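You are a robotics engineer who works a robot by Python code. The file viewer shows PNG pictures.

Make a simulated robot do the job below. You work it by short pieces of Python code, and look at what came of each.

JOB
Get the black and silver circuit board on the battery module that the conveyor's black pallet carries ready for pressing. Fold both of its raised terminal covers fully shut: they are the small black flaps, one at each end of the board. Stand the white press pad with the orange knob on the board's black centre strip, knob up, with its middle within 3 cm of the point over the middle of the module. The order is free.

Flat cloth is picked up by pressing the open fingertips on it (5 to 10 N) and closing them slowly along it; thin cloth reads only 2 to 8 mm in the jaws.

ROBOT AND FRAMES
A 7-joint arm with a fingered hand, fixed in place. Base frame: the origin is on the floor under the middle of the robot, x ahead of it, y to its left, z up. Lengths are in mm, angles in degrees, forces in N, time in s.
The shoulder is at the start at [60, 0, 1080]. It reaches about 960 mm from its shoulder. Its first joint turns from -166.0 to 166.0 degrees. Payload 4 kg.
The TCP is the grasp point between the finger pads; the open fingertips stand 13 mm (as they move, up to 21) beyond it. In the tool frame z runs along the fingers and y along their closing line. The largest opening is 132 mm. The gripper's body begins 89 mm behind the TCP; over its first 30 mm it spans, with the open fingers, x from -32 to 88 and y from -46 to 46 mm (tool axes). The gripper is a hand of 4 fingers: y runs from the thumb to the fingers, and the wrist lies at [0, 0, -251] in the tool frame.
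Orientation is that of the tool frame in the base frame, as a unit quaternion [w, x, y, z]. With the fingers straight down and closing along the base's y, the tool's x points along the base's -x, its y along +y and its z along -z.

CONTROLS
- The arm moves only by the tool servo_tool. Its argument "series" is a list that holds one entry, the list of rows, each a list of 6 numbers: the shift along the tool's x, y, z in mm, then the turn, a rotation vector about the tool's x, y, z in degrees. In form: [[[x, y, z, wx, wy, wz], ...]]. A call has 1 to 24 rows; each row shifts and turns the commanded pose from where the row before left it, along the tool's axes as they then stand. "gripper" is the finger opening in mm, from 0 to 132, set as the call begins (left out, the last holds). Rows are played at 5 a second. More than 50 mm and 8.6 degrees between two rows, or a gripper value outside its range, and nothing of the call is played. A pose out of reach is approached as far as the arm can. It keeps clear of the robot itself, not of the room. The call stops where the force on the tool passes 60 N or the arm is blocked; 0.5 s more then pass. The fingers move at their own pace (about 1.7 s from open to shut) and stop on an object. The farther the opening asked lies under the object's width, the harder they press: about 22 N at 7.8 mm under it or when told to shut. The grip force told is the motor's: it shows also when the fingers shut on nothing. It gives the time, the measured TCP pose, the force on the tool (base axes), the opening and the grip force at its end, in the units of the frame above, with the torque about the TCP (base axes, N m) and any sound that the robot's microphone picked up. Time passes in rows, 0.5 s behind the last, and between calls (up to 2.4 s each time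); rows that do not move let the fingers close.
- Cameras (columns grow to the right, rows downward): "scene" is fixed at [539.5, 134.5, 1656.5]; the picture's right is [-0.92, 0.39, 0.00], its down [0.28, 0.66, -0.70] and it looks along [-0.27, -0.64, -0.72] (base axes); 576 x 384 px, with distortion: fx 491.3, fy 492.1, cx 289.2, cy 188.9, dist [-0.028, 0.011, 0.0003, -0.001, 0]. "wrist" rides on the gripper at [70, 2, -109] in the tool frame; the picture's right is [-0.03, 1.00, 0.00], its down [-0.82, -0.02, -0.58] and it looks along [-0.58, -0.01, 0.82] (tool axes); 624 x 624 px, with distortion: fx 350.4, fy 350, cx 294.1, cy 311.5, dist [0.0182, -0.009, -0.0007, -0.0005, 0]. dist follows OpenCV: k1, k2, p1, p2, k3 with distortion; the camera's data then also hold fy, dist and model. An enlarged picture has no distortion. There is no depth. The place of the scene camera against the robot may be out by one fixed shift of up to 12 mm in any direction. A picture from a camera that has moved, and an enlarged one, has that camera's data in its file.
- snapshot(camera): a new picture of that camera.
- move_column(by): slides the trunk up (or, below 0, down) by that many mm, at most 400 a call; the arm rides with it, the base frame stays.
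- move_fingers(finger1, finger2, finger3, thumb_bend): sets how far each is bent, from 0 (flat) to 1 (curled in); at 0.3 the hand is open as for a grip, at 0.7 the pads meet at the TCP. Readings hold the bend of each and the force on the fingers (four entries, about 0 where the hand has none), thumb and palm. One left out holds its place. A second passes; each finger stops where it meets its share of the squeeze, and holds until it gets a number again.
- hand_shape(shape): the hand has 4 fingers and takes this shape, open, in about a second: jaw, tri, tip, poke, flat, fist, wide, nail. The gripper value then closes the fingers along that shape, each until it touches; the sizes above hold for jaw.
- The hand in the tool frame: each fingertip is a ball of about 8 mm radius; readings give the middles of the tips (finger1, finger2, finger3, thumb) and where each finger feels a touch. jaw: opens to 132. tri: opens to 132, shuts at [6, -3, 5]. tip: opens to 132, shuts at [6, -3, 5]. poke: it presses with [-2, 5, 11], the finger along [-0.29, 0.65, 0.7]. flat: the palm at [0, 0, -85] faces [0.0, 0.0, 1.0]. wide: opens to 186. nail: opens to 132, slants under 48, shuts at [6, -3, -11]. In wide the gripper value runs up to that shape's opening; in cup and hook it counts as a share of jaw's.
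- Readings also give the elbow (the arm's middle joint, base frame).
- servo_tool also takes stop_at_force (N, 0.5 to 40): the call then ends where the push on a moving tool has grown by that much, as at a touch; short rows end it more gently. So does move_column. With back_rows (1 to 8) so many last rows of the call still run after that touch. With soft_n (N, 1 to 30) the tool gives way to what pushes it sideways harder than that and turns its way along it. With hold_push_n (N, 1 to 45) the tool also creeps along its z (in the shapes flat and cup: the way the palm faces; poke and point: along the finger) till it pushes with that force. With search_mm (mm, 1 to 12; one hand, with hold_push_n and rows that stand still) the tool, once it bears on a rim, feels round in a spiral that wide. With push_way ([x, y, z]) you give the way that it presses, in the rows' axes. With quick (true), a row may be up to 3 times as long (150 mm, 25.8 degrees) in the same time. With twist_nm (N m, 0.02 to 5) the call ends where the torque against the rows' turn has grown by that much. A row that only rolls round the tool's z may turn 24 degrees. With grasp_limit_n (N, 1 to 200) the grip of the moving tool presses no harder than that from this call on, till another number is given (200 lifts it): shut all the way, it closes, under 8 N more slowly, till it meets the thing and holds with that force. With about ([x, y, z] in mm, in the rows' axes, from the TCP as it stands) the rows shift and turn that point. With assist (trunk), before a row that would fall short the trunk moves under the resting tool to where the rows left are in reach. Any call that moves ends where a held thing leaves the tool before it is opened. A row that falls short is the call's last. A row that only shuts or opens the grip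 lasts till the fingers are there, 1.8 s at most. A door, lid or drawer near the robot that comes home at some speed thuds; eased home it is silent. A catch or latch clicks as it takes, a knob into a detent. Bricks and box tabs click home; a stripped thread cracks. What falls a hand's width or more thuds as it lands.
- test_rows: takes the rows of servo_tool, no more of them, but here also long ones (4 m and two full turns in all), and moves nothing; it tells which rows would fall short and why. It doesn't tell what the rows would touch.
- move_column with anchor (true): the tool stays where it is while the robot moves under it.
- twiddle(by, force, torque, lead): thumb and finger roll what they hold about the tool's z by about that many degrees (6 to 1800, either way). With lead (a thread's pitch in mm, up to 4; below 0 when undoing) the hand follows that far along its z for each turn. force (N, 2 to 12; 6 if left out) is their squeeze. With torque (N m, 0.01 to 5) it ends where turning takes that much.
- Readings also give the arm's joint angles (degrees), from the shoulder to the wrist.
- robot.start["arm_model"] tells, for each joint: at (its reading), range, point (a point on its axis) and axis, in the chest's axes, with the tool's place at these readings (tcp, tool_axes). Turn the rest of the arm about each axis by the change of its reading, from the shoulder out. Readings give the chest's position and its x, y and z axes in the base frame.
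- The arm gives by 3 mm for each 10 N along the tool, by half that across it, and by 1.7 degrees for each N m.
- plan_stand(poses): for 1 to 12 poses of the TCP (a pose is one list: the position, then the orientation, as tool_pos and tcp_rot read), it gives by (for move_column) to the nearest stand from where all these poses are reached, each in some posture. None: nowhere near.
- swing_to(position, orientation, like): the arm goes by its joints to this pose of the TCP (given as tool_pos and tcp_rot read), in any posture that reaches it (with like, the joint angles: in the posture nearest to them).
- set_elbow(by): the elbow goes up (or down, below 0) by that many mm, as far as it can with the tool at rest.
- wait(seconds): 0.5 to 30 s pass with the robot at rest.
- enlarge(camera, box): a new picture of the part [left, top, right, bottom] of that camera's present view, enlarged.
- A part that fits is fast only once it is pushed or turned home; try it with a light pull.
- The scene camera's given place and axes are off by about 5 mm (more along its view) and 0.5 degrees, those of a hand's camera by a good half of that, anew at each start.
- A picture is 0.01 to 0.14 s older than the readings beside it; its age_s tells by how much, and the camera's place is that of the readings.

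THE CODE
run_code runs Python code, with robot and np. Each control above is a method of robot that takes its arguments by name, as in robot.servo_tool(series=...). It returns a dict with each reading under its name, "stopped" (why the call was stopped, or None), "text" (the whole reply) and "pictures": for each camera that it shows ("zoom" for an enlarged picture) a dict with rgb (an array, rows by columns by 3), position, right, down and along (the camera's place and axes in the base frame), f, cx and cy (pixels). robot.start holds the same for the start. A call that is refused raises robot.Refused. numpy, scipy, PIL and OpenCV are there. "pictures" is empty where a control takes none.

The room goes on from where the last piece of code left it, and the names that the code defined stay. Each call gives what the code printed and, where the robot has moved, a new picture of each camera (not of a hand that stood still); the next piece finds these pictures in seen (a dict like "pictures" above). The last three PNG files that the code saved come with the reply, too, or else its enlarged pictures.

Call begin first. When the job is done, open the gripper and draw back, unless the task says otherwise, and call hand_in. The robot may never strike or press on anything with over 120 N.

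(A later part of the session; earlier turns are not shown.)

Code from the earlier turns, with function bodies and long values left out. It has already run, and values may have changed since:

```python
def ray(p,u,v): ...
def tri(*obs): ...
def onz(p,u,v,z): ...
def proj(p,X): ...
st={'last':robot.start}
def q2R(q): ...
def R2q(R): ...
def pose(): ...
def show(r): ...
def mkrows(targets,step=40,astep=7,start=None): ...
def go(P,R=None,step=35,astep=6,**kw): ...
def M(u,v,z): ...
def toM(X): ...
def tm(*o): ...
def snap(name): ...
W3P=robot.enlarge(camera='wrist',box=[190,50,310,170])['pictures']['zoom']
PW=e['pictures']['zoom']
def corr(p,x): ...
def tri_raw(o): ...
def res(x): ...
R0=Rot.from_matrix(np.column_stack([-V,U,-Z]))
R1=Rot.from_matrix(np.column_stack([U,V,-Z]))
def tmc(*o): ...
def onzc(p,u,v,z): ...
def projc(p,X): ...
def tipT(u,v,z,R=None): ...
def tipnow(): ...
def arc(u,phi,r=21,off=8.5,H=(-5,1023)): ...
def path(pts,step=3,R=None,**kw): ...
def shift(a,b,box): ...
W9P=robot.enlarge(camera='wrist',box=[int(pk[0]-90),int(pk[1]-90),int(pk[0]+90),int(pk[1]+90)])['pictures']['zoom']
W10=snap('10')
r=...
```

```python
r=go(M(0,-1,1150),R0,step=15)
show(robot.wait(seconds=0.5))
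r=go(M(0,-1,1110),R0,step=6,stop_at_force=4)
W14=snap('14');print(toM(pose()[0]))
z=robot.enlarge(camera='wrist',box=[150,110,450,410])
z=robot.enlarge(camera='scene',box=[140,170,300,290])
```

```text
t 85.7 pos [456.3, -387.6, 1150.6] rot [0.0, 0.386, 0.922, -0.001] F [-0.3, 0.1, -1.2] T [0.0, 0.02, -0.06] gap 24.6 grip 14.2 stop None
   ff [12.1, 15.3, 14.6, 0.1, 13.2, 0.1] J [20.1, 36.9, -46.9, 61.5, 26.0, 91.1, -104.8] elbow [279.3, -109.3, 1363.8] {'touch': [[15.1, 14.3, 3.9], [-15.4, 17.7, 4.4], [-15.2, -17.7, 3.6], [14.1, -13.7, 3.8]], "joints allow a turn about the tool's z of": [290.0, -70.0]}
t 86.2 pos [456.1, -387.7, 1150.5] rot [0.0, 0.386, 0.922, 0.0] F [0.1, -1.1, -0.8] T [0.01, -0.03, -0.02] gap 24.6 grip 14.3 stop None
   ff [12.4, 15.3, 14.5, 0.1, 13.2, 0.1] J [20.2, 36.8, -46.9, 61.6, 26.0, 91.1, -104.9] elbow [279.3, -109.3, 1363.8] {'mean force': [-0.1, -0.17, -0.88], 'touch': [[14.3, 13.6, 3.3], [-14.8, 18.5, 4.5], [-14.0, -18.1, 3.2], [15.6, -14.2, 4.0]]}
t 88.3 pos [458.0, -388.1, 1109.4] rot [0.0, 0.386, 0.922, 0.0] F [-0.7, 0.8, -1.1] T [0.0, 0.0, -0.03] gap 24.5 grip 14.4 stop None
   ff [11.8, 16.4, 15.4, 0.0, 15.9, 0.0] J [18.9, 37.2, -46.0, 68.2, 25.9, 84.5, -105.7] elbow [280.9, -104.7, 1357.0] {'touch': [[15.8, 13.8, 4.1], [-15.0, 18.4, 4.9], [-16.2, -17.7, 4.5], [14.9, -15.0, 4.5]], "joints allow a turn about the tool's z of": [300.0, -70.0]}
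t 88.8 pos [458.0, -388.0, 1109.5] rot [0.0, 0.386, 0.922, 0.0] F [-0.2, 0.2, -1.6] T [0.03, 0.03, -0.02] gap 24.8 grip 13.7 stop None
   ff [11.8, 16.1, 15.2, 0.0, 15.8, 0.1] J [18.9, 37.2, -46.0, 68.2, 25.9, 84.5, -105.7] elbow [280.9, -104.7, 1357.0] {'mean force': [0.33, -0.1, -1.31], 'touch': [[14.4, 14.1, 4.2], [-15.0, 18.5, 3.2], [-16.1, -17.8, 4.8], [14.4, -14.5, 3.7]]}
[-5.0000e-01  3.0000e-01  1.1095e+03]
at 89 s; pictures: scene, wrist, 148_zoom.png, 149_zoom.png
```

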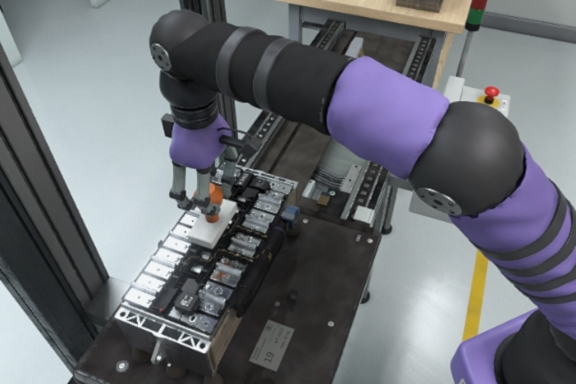

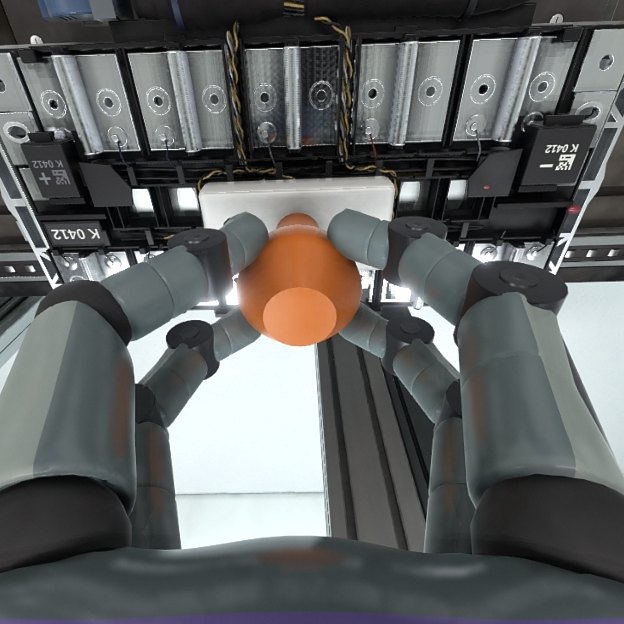

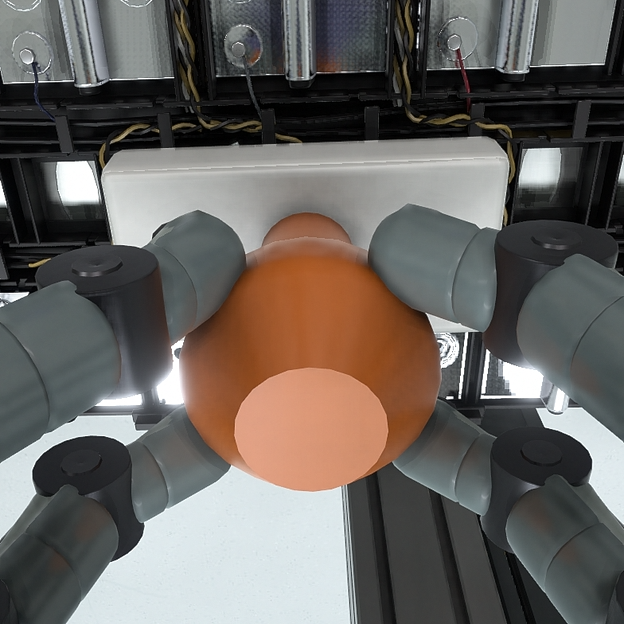

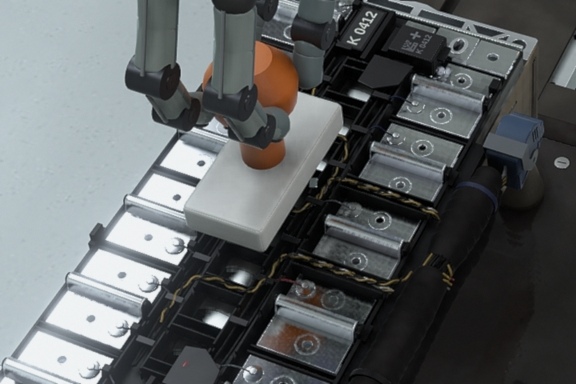

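```python
print('welds now',onzc(W14,265,98,1012),onzc(W14,321,95,1012),onzc(W14,607,62,1012.4))
r=go(M(0,-1,1098),R0,step=3,stop_at_force=4)
r=show(robot.wait(seconds=0.5));print(toM(pose()[0]))
r=show(robot.servo_tool(series=[[[0,0,0.8,0,0,0]]*18],stop_at_force=4))
r=show(robot.wait(seconds=1));print(toM(pose()[0]))
z=robot.enlarge(camera='wrist',box=[150,110,450,410])
z=robot.enlarge(camera='scene',box=[160,180,280,280])
```

```text
welds now [ -16.9  -51.  1012. ] [  11.   -51.5 1012. ] [ 146.4  -60.7 1012.4]
t 90.1 pos [459.2, -385.2, 1097.8] rot [0.002, 0.381, 0.925, 0.0] F [-0.3, -0.9, -1.3] T [-0.02, -0.04, -0.02] gap 24.4 grip 13.9 stop None
   ff [11.7, 16.2, 14.9, 0.0, 15.7, 0.1] J [18.3, 37.1, -45.6, 70.4, 25.8, 82.4, -106.2] elbow [283.3, -103.1, 1358.0] {'touch': [[14.9, 14.0, 4.1], [-14.7, 17.6, 4.2], [-15.8, -17.7, 3.8], [14.7, -14.3, 3.6]], "joints allow a turn about the tool's z of": [300.0, -70.0]}
t 90.6 pos [459.1, -385.2, 1097.8] rot [0.002, 0.381, 0.925, 0.0] F [-0.1, 0.0, -1.0] T [-0.01, -0.01, 0.0] gap 24.7 grip 13.7 stop None
   ff [12.1, 16.2, 15.2, 0.1, 15.7, 0.0] J [18.3, 37.1, -45.6, 70.4, 25.8, 82.4, -106.2] elbow [283.3, -103.1, 1358.0] {'mean force': [0.23, -0.1, -1.18], 'touch': [[14.9, 13.4, 4.1], [-15.3, 18.2, 4.0], [-15.5, -17.9, 3.9], [14.4, -14.5, 3.9]]}
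[ 2.3000e+00 -9.0000e-01  1.0978e+03]
t 93.8 pos [456.4, -384.7, 1090.2] rot [0.001, 0.381, 0.925, 0.0] F [-0.3, -0.4, -0.4] T [0.08, -0.01, 0.02] gap 24.7 grip 13.5 stop stopped in row 13: the force on the tool changed by as much as was asked; the commanded pose now lies on the row's line, as far along as the tool got
   ff [12.4, 16.4, 15.8, 0.0, 15.7, 0.0] J [17.4, 37.5, -47.1, 71.9, 26.9, 81.5, -107.3] elbow [284.7, -100.2, 1356.5] {'touch': [[14.6, 13.9, 4.0], [-14.8, 17.9, 3.8], [-16.4, -18.2, 4.4], [14.6, -13.6, 4.6]], "joints allow a turn about the tool's z of": [300.0, -70.0], 'stopped in row 13': "the force on the tool changed by as much as was asked; the commanded pose now lies on the row's line, as far along as the tool got"}
t 94.8 pos [456.4, -384.8, 1090.2] rot [0.002, 0.381, 0.925, 0.0] F [0.1, 0.4, -1.1] T [0.07, 0.01, 0.0] gap 24.7 grip 14.1 stop None
   ff [12.4, 16.3, 15.6, 0.0, 15.6, 0.0] J [17.4, 37.5, -47.1, 71.8, 26.9, 81.5, -107.3] elbow [284.7, -100.2, 1356.5] {'mean force': [0.0, 0.35, -0.32], 'touch': [[15.7, 13.9, 3.3], [-14.9, 17.3, 3.2], [-15.5, -17.8, 4.5], [14.8, -14.0, 3.9]]}
[ 6.0000e-01 -3.1000e+00  1.0902e+03]
at 95 s; pictures: scene, wrist, 155_zoom.png, 156_zoom.png
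```

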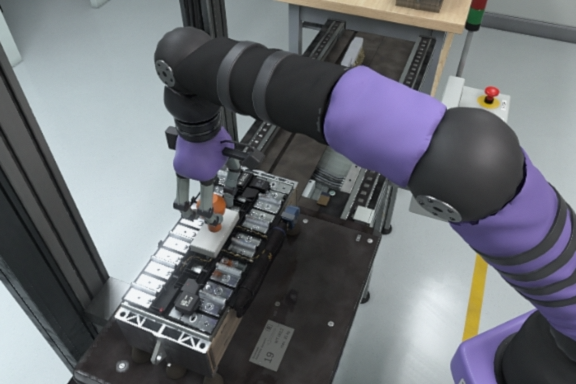

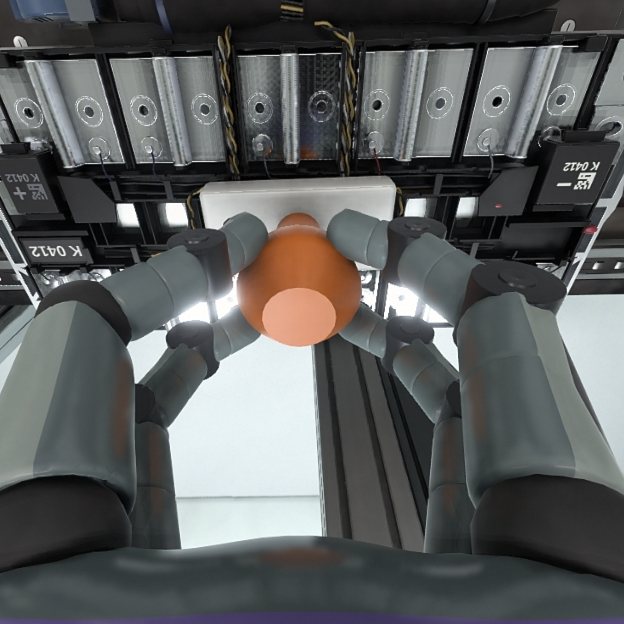

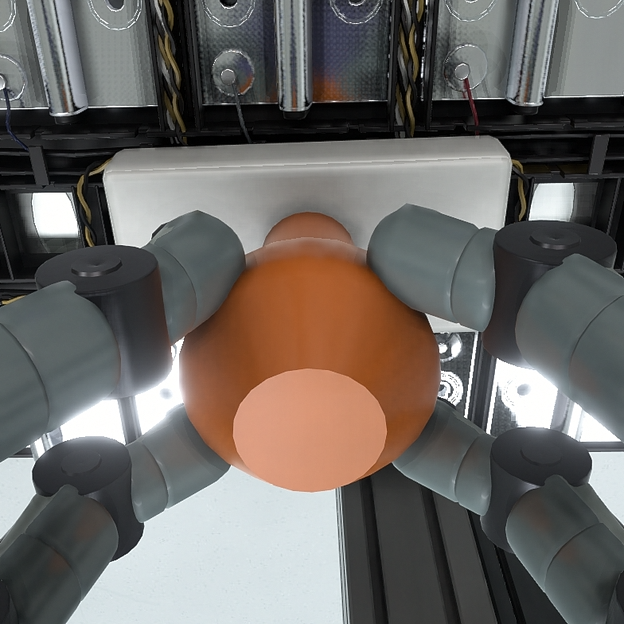

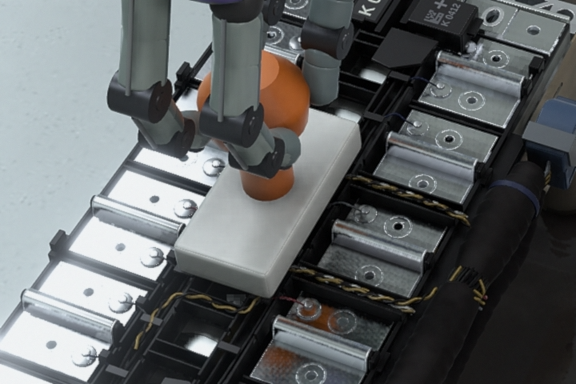

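```python
r=show(robot.servo_tool(series=[[[0,0,0.3,0,0,0]]*2+[[0]*6]*3]))
print(toM(pose()[0]))
r=show(robot.servo_tool(series=[[[0]*6]*6],gripper=40))
r=show(robot.servo_tool(series=[[[0]*6]*6],gripper=75))
print(r['fingertips'])
z=robot.enlarge(camera='scene',box=[160,180,280,280])
```

```text
t 96.3 pos [456.1, -384.8, 1089.9] rot [0.002, 0.381, 0.925, 0.0] F [-0.8, 0.4, 0.7] T [0.05, 0.0, 0.0] gap 24.2 grip 13.8 stop None
   ff [12.8, 16.2, 16.2, 0.0, 15.2, 0.0] J [17.4, 37.5, -47.0, 72.0, 26.9, 81.4, -107.3] elbow [284.7, -100.2, 1356.5] {'mean force': [0.07, -0.26, 0.63], 'touch': [[15.1, 14.4, 3.5], [-14.7, 17.8, 4.3], [-15.9, -17.9, 4.5], [14.8, -14.2, 3.4]], "joints allow a turn about the tool's z of": [300.0, -70.0]}
[ 4.0000e-01 -3.3000e+00  1.0899e+03]
t 98.5 pos [456.2, -384.7, 1089.8] rot [0.002, 0.381, 0.925, 0.0] F [-0.4, 0.2, 0.6] T [-0.02, 0.01, 0.0] gap 41.0 grip 0.0 stop None
   ff [0.0, 0.0, 0.0, 0.1, 0.0, 0.0] J [17.3, 37.5, -47.1, 72.0, 26.8, 81.3, -107.3] elbow [284.7, -100.2, 1356.5] {'mean force': [0.0, 0.1, 0.06], "joints allow a turn about the tool's z of": [300.0, -70.0]}
t 100.5 pos [456.2, -384.7, 1089.8] rot [0.002, 0.381, 0.925, 0.0] F [-0.4, -0.8, 0.2] T [-0.02, 0.01, -0.03] gap 74.0 grip 0.1 stop None
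   ff [0.0, 0.0, 0.0, 0.0, 0.0, 0.0] J [17.3, 37.5, -47.1, 72.0, 26.8, 81.3, -107.3] elbow [284.7, -100.2, 1356.5] {'mean force': [-0.04, 0.08, 0.12], "joints allow a turn about the tool's z of": [300.0, -70.0]}
[[17.7, 44.7, 4.7], [-18.1, 44.8, 5.3], [-17.4, -44.8, 5.0], [18.2, -44.7, 4.6]]
at 100 s; pictures: scene, wrist, 161_zoom.png
```

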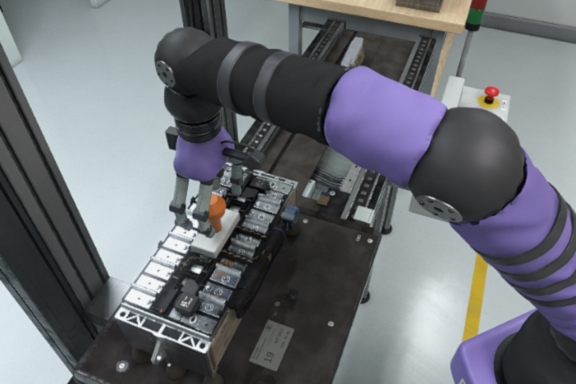

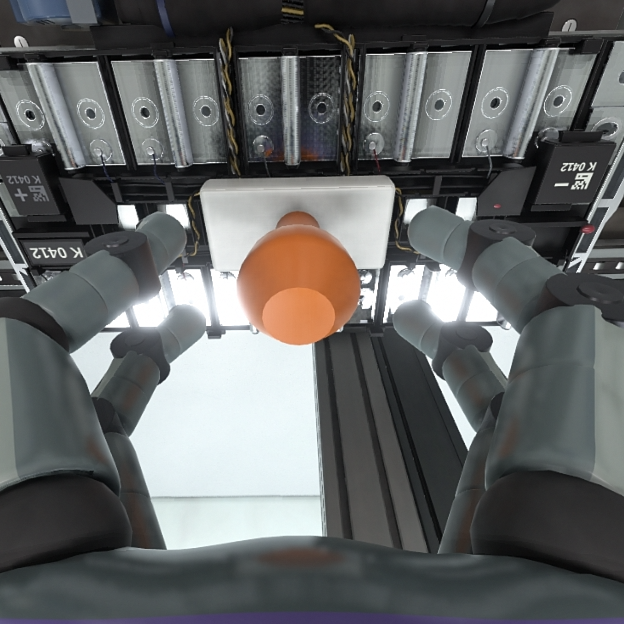

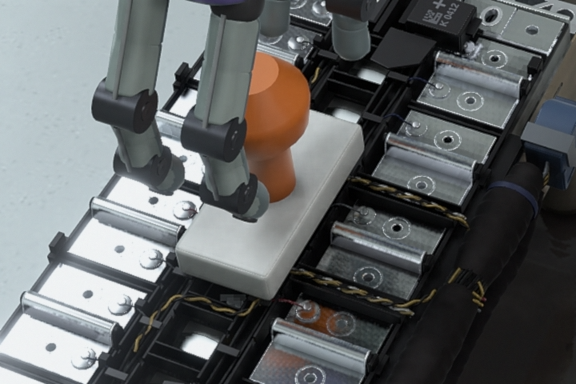

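```python
r=go(M(0,-3,1160),R0,step=10)
r=go(M(0,10,1210),R0,step=20,gripper=132)
show(robot.wait(seconds=1))
W15=snap('15')
pk=projc(W15,M(0,-3,1060))
W15P=robot.enlarge(camera='wrist',box=[int(pk[0]-90),int(pk[1]-90),int(pk[0]+90),int(pk[1]+90)])['pictures']['zoom']
pa=projc(W15,M(-130,-20,1022));pb=projc(W15,M(130,-20,1022))
W15A=robot.enlarge(camera='wrist',box=[int(pa[0]-52),int(pa[1]-52),int(pa[0]+52),int(pa[1]+52)])['pictures']['zoom']
W15B=robot.enlarge(camera='wrist',box=[int(pb[0]-52),int(pb[1]-52),int(pb[0]+52),int(pb[1]+52)])['pictures']['zoom']
```

```text
t 102.5 pos [457.0, -386.9, 1160.7] rot [-0.003, 0.385, 0.923, -0.001] F [0.1, 0.5, 0.2] T [0.02, -0.01, 0.0] gap 74.0 grip 0.0 stop None
   ff [0.1, 0.0, 0.0, 0.0, 0.0, 0.1] J [21.0, 36.9, -46.3, 59.2, 25.5, 93.1, -104.3] elbow [277.4, -114.1, 1362.6] {"joints allow a turn about the tool's z of": [290.0, -80.0]}
t 103.5 pos [465.7, -394.6, 1211.0] rot [-0.002, 0.383, 0.924, -0.002] F [0.0, -0.1, 0.4] T [-0.01, -0.01, -0.02] gap 128.6 grip 0.0 stop None
   ff [0.1, 0.1, 0.0, 0.0, 0.0, 0.0] J [28.2, 40.9, -44.0, 40.6, 27.9, 105.6, -101.2] elbow [278.4, -145.7, 1342.8] {"joints allow a turn about the tool's z of": [280.0, -80.0]}
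t 104.5 pos [465.4, -394.5, 1211.1] rot [0.002, 0.383, 0.924, -0.002] F [-0.3, -0.3, 0.1] T [0.0, -0.01, -0.04] gap 131.4 grip 0.0 stop None
   ff [0.0, 0.0, 0.1, 0.0, 0.0, 0.1] J [27.8, 40.3, -44.1, 41.8, 27.8, 104.6, -101.4] elbow [278.7, -143.0, 1343.0] {'mean force': [0.12, 0.18, 0.07]}
t 105.0 pos [465.5, -394.5, 1211.0] rot [0.002, 0.383, 0.924, -0.002] F [0.2, -1.0, -0.1] T [0.01, 0.04, -0.01] gap 131.4 grip 0.1 stop None
   ff [0.0, 0.0, 0.0, 0.0, 0.1, 0.0] J [27.8, 40.3, -44.1, 41.8, 27.8, 104.6, -101.4] elbow [278.7, -143.0, 1343.0] {'mean force': [-0.06, 0.05, -0.17]}
at 105 s; pictures: scene, wrist, 168_zoom.png, 169_zoom.png, 170_zoom.png
```

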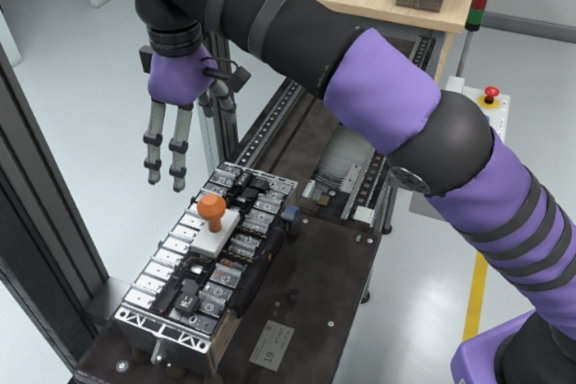

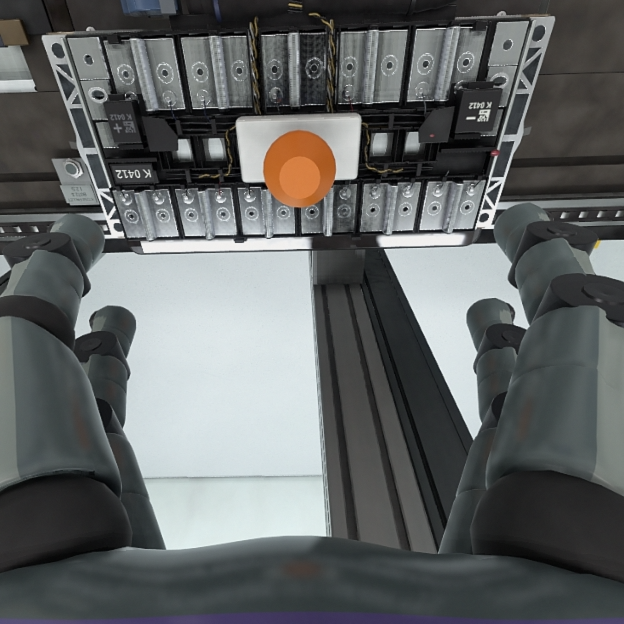

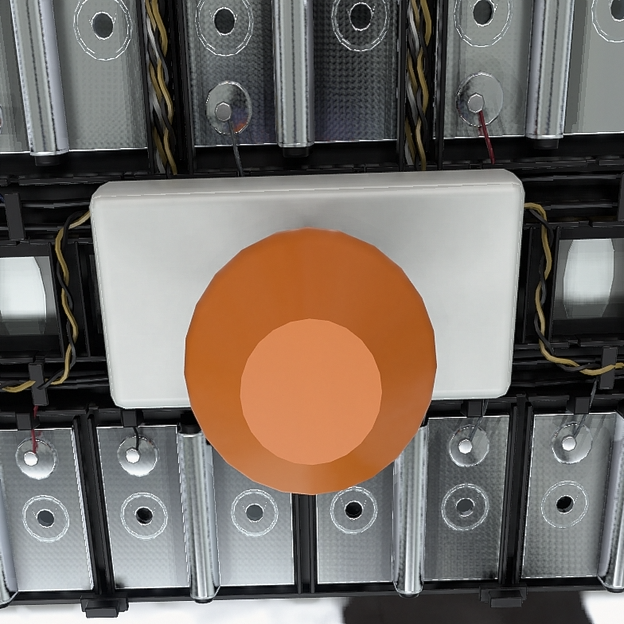

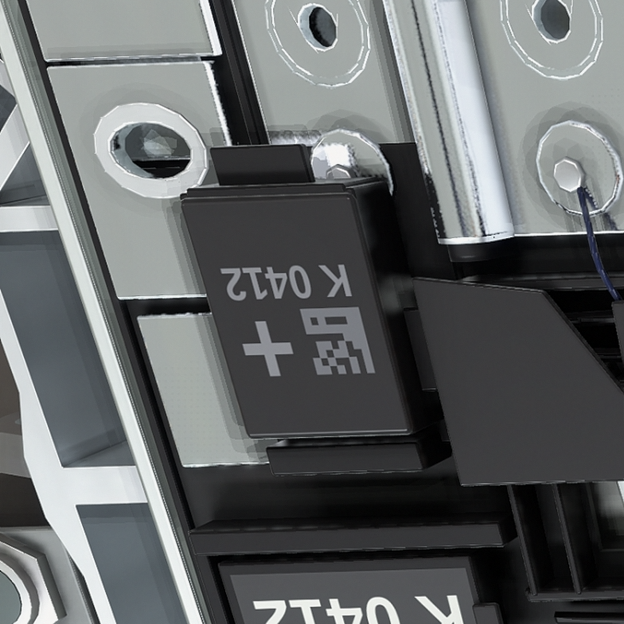

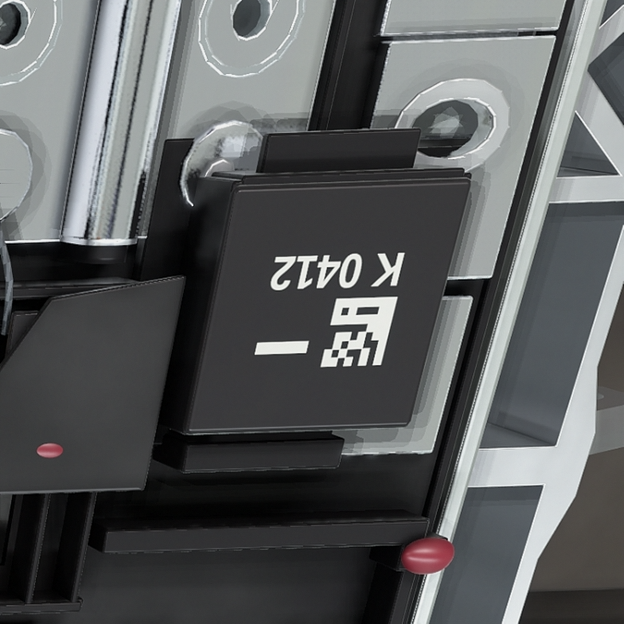

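```python
print('pad',[onzc(W15P,u,v,1037) for u,v in [(94,197),(520,184),(507,394),(114,405)]],'knob',onzc(W15P,311,391,1107))
print('module',onzc(W15,57,50,999.9),onzc(W15,539,33,995.2),onzc(W15,484,218,996))
rows=mkrows([(M(130,-40,1200),R1),(M(290,-40,1170),R1)],45,8)
print(len(rows),robot.test_rows(series=[rows])['text'])
r=go(M(130,-40,1200),R1)
show(robot.wait(seconds=0.5));W16=snap('16')
pa=projc(W16,M(-130,-20,1020))
W16A=robot.enlarge(camera='wrist',box=[int(pa[0]-52),int(pa[1]-52),int(pa[0]+52),int(pa[1]+52)])['pictures']['zoom']
r=go(M(290,-40,1170),R1)
show(robot.wait(seconds=0.5));W17=snap('17')
pb=projc(W17,M(130,-20,1020))
W17B=robot.enlarge(camera='wrist',box=[int(pb[0]-52),int(pb[1]-52),int(pb[0]+52),int(pb[1]+52)])['pictures']['zoom']
pk=projc(W17,M(0,-3,1050))
W17P=robot.enlarge(camera='wrist',box=[int(pk[0]-80),int(pk[1]-80),int(pk[0]+80),int(pk[1]+80)])['pictures']['zoom']
```

```text
pad [array([ -44.3,  -21.3, 1037. ]), array([  42.7,  -21.3, 1037. ]), array([  43.3,   20. , 1037. ]), array([ -44.8,   20.1, 1037. ])] knob [-1.100e+00  3.000e-01  1.107e+03]
module [-174.3  -65.   999.9] [173.4 -66.  995.2] [173.1  70.6 996. ]
16 every row is in reach
fingertips at the last pose, as now bent (base frame): [[700.0, -193.0, 1164.0], [675.0, -219.0, 1164.0], [570.0, -114.0, 1164.0], [596.0, -88.0, 1165.0]]
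t 108.6 pos [521.2, -265.2, 1197.7] rot [-0.002, 0.925, 0.381, -0.001] F [-0.4, -0.1, 0.6] T [0.0, 0.0, 0.01] gap 131.4 grip 0.0 stop None
   ff [0.1, 0.0, 0.0, 0.1, 0.0, 0.0] J [-0.4, 38.9, -65.0, 58.1, 35.4, 101.1, -5.9] elbow [305.8, -31.3, 1360.7] {"joints allow a turn about the tool's z of": [190.0, -180.0]}
t 109.1 pos [521.4, -265.4, 1197.5] rot [-0.002, 0.924, 0.381, -0.001] F [0.7, 0.8, 0.2] T [-0.05, 0.02, 0.0] gap 131.4 grip 0.0 stop None
   ff [0.0, 0.0, 0.1, 0.0, 0.0, 0.0] J [-0.4, 38.9, -65.0, 58.0, 35.4, 101.1, -6.0] elbow [305.8, -31.3, 1360.7] {'mean force': [0.0, 0.32, -0.21]}
t 109.6 pos [521.3, -265.5, 1197.6] rot [-0.002, 0.924, 0.381, -0.001] F [-0.5, -0.1, -0.3] T [0.05, -0.01, 0.0] gap 131.4 grip 0.0 stop None
   ff [0.0, 0.1, 0.1, 0.0, 0.0, 0.0] J [-0.4, 38.9, -65.0, 58.0, 35.4, 101.1, -6.0] elbow [305.8, -31.3, 1360.7] {'mean force': [0.3, -0.24, -0.05]}
t 111.0 pos [635.6, -153.2, 1173.1] rot [0.001, 0.924, 0.381, 0.0] F [-0.3, -1.2, -0.5] T [0.0, -0.04, 0.02] gap 131.4 grip 0.1 stop None
   ff [0.0, 0.0, 0.0, 0.1, 0.0, 0.1] J [-2.3, 49.4, -58.1, 37.1, 42.1, 106.0, 15.2] elbow [354.9, -18.9, 1306.8] {"joints allow a turn about the tool's z of": [160.0, -190.0]}
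t 111.5 pos [636.0, -153.0, 1172.6] rot [0.0, 0.924, 0.382, 0.001] F [-0.6, -0.7, 0.4] T [0.02, -0.01, 0.0] gap 131.4 grip 0.0 stop None
   ff [0.1, 0.0, 0.0, 0.1, 0.1, 0.0] J [-2.4, 49.3, -58.1, 37.4, 42.1, 105.8, 15.1] elbow [356.1, -19.8, 1307.6] {'mean force': [-0.06, -0.25, 0.23]}
t 112.0 pos [635.9, -153.2, 1172.7] rot [0.0, 0.924, 0.382, 0.001] F [0.5, -1.4, 0.3] T [0.02, -0.03, -0.01] gap 131.4 grip 0.1 stop None
   ff [0.0, 0.1, 0.0, 0.0, 0.0, 0.1] J [-2.4, 49.3, -58.1, 37.4, 42.1, 105.8, 15.1] elbow [356.1, -19.8, 1307.6] {'mean force': [-0.1, 0.15, 0.25]}
at 112 s; pictures: scene, wrist, 177_zoom.png, 182_zoom.png, 183_zoom.png
```

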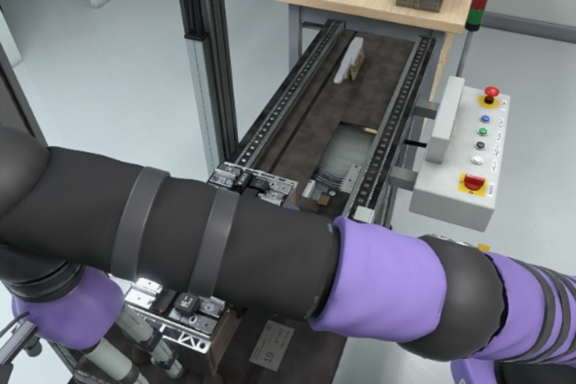

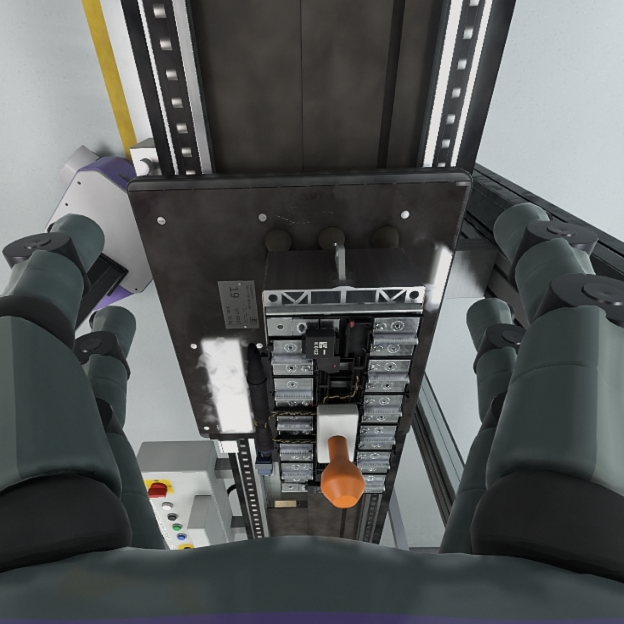

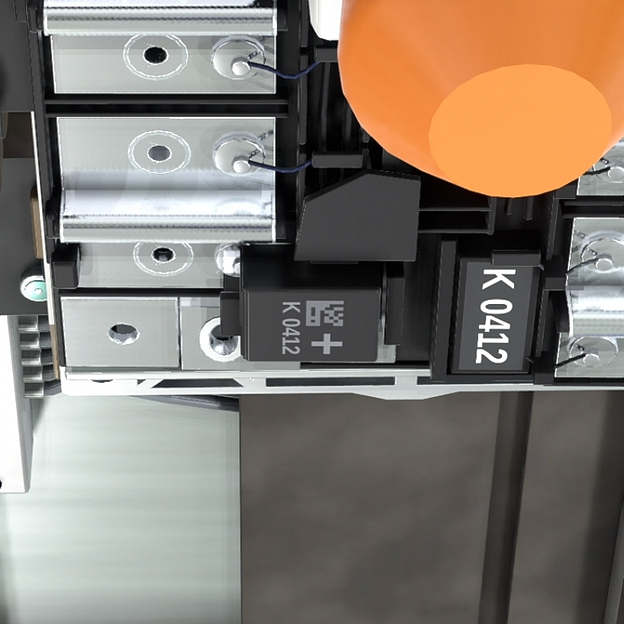

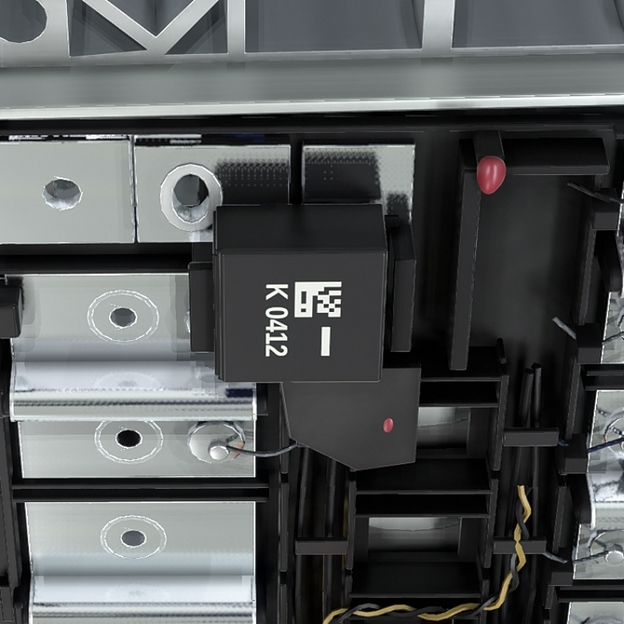

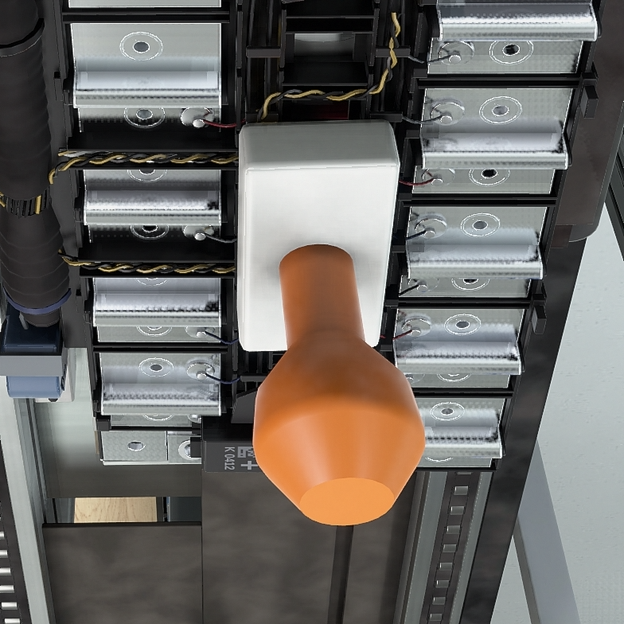

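```python
print('A free end',tmc((W15A,184,203),(W16A,245,360)),tmc((W15A,350,198),(W16A,245,290)),'hinge end',tmc((W15A,250,434),(W16A,376,360)),tmc((W15A,410,432),(W16A,379,290)))
print('B free end',tmc((W15B,236,190),(W17B,222,380)),tmc((W15B,467,183),(W17B,220,251)),'hinge end',tmc((W15B,191,429),(W17B,379,379)),tmc((W15B,408,425),(W17B,384,251)))
print('knob',tmc((W15P,311,391),(W17P,348,501),(W16A,520,130)))
r=go(M(250,-100,1260),R1)
r=go(M(60,-220,1280),R0)
r=show(robot.wait(seconds=2))
z=robot.enlarge(camera='scene',box=[100,140,360,384])
```

```text
A free end (array([-142.1,  -33.4, 1021.3]), [0.8, 0.8]) (array([-122. ,  -33.3, 1020.8]), [0.8, 0.8]) hinge end (array([-142.1,   -7.3, 1021.7]), [0.4, 0.4]) (array([-121.5,   -7.3, 1021.8]), [0.6, 0.6])
B free end (array([ 117.3,  -34.1, 1022. ]), [0.7, 0.7]) (array([ 144.7,  -34.2, 1021.9]), [0.8, 0.8]) hinge end (array([ 117.7,   -8.4, 1023. ]), [0.5, 0.5]) (array([ 144.8,   -8.4, 1023. ]), [0.8, 0.8])
knob (array([-1.1000e+00,  3.0000e-01,  1.1027e+03]), [1.1, 0.4, 0.7])
t 113.2 pos [565.3, -140.4, 1259.0] rot [0.0, 0.924, 0.382, 0.002] F [0.2, -0.2, -0.7] T [-0.03, -0.03, -0.04] gap 131.4 grip 0.1 stop None
   ff [0.0, 0.1, 0.0, 0.1, 0.0, 0.0] J [-8.2, 38.6, -63.5, 43.2, 37.2, 112.1, 11.9] elbow [304.7, 3.6, 1357.0] {"joints allow a turn about the tool's z of": [160.0, -190.0]}
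t 116.6 pos [344.2, -188.9, 1279.5] rot [-0.001, 0.384, 0.923, 0.0] F [-0.2, -0.6, -0.1] T [0.03, 0.03, 0.0] gap 131.4 grip 0.1 stop None
   ff [0.0, 0.1, 0.0, 0.0, 0.0, 0.0] J [-28.0, -5.4, -55.7, 85.4, -4.5, 97.7, -73.1] elbow [59.6, -35.7, 1451.6] {"joints allow a turn about the tool's z of": [240.0, -140.0]}
t 118.6 pos [344.3, -189.0, 1279.6] rot [-0.001, 0.386, 0.923, 0.0] F [-0.6, 0.7, 0.3] T [-0.01, 0.01, 0.03] gap 131.4 grip 0.1 stop None
   ff [0.0, 0.0, 0.0, 0.0, 0.0, 0.0] J [-27.9, -5.3, -55.8, 85.3, -4.4, 97.8, -73.0] elbow [64.1, -34.7, 1450.7] {'mean force': [0.03, -0.08, 0.12]}
at 119 s; pictures: scene, wrist, 188_zoom.png
```

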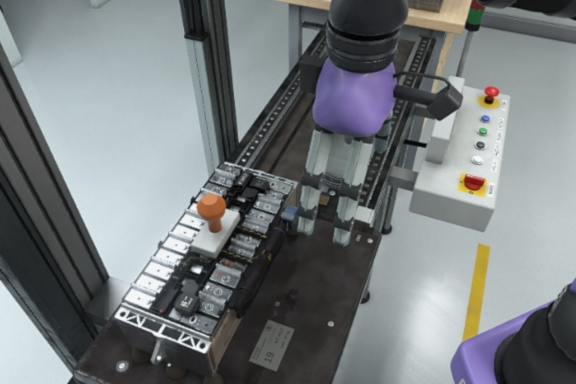

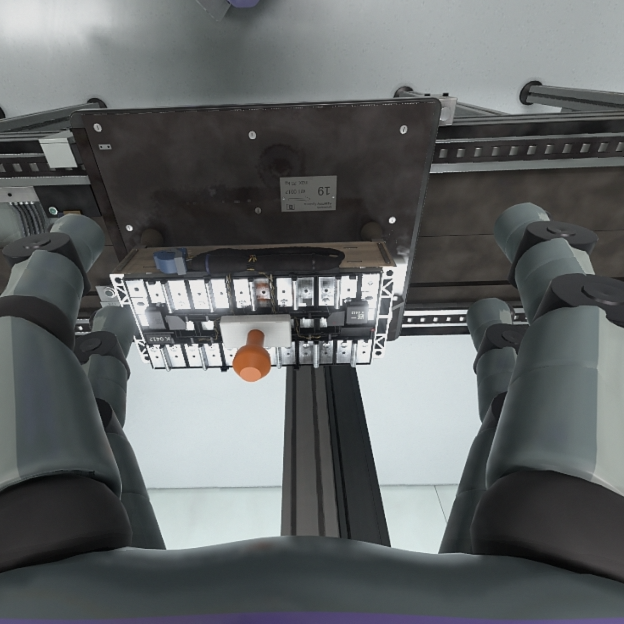

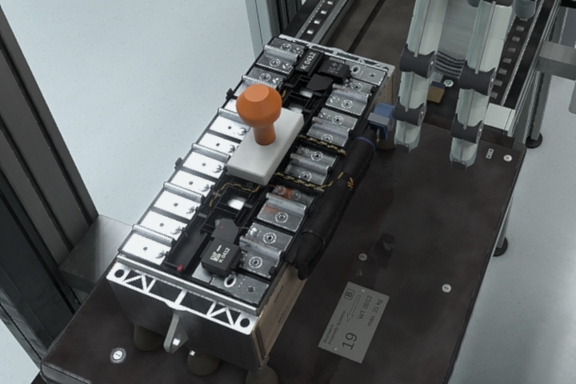

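Request:
hand_in()

```text
Handed in.
```

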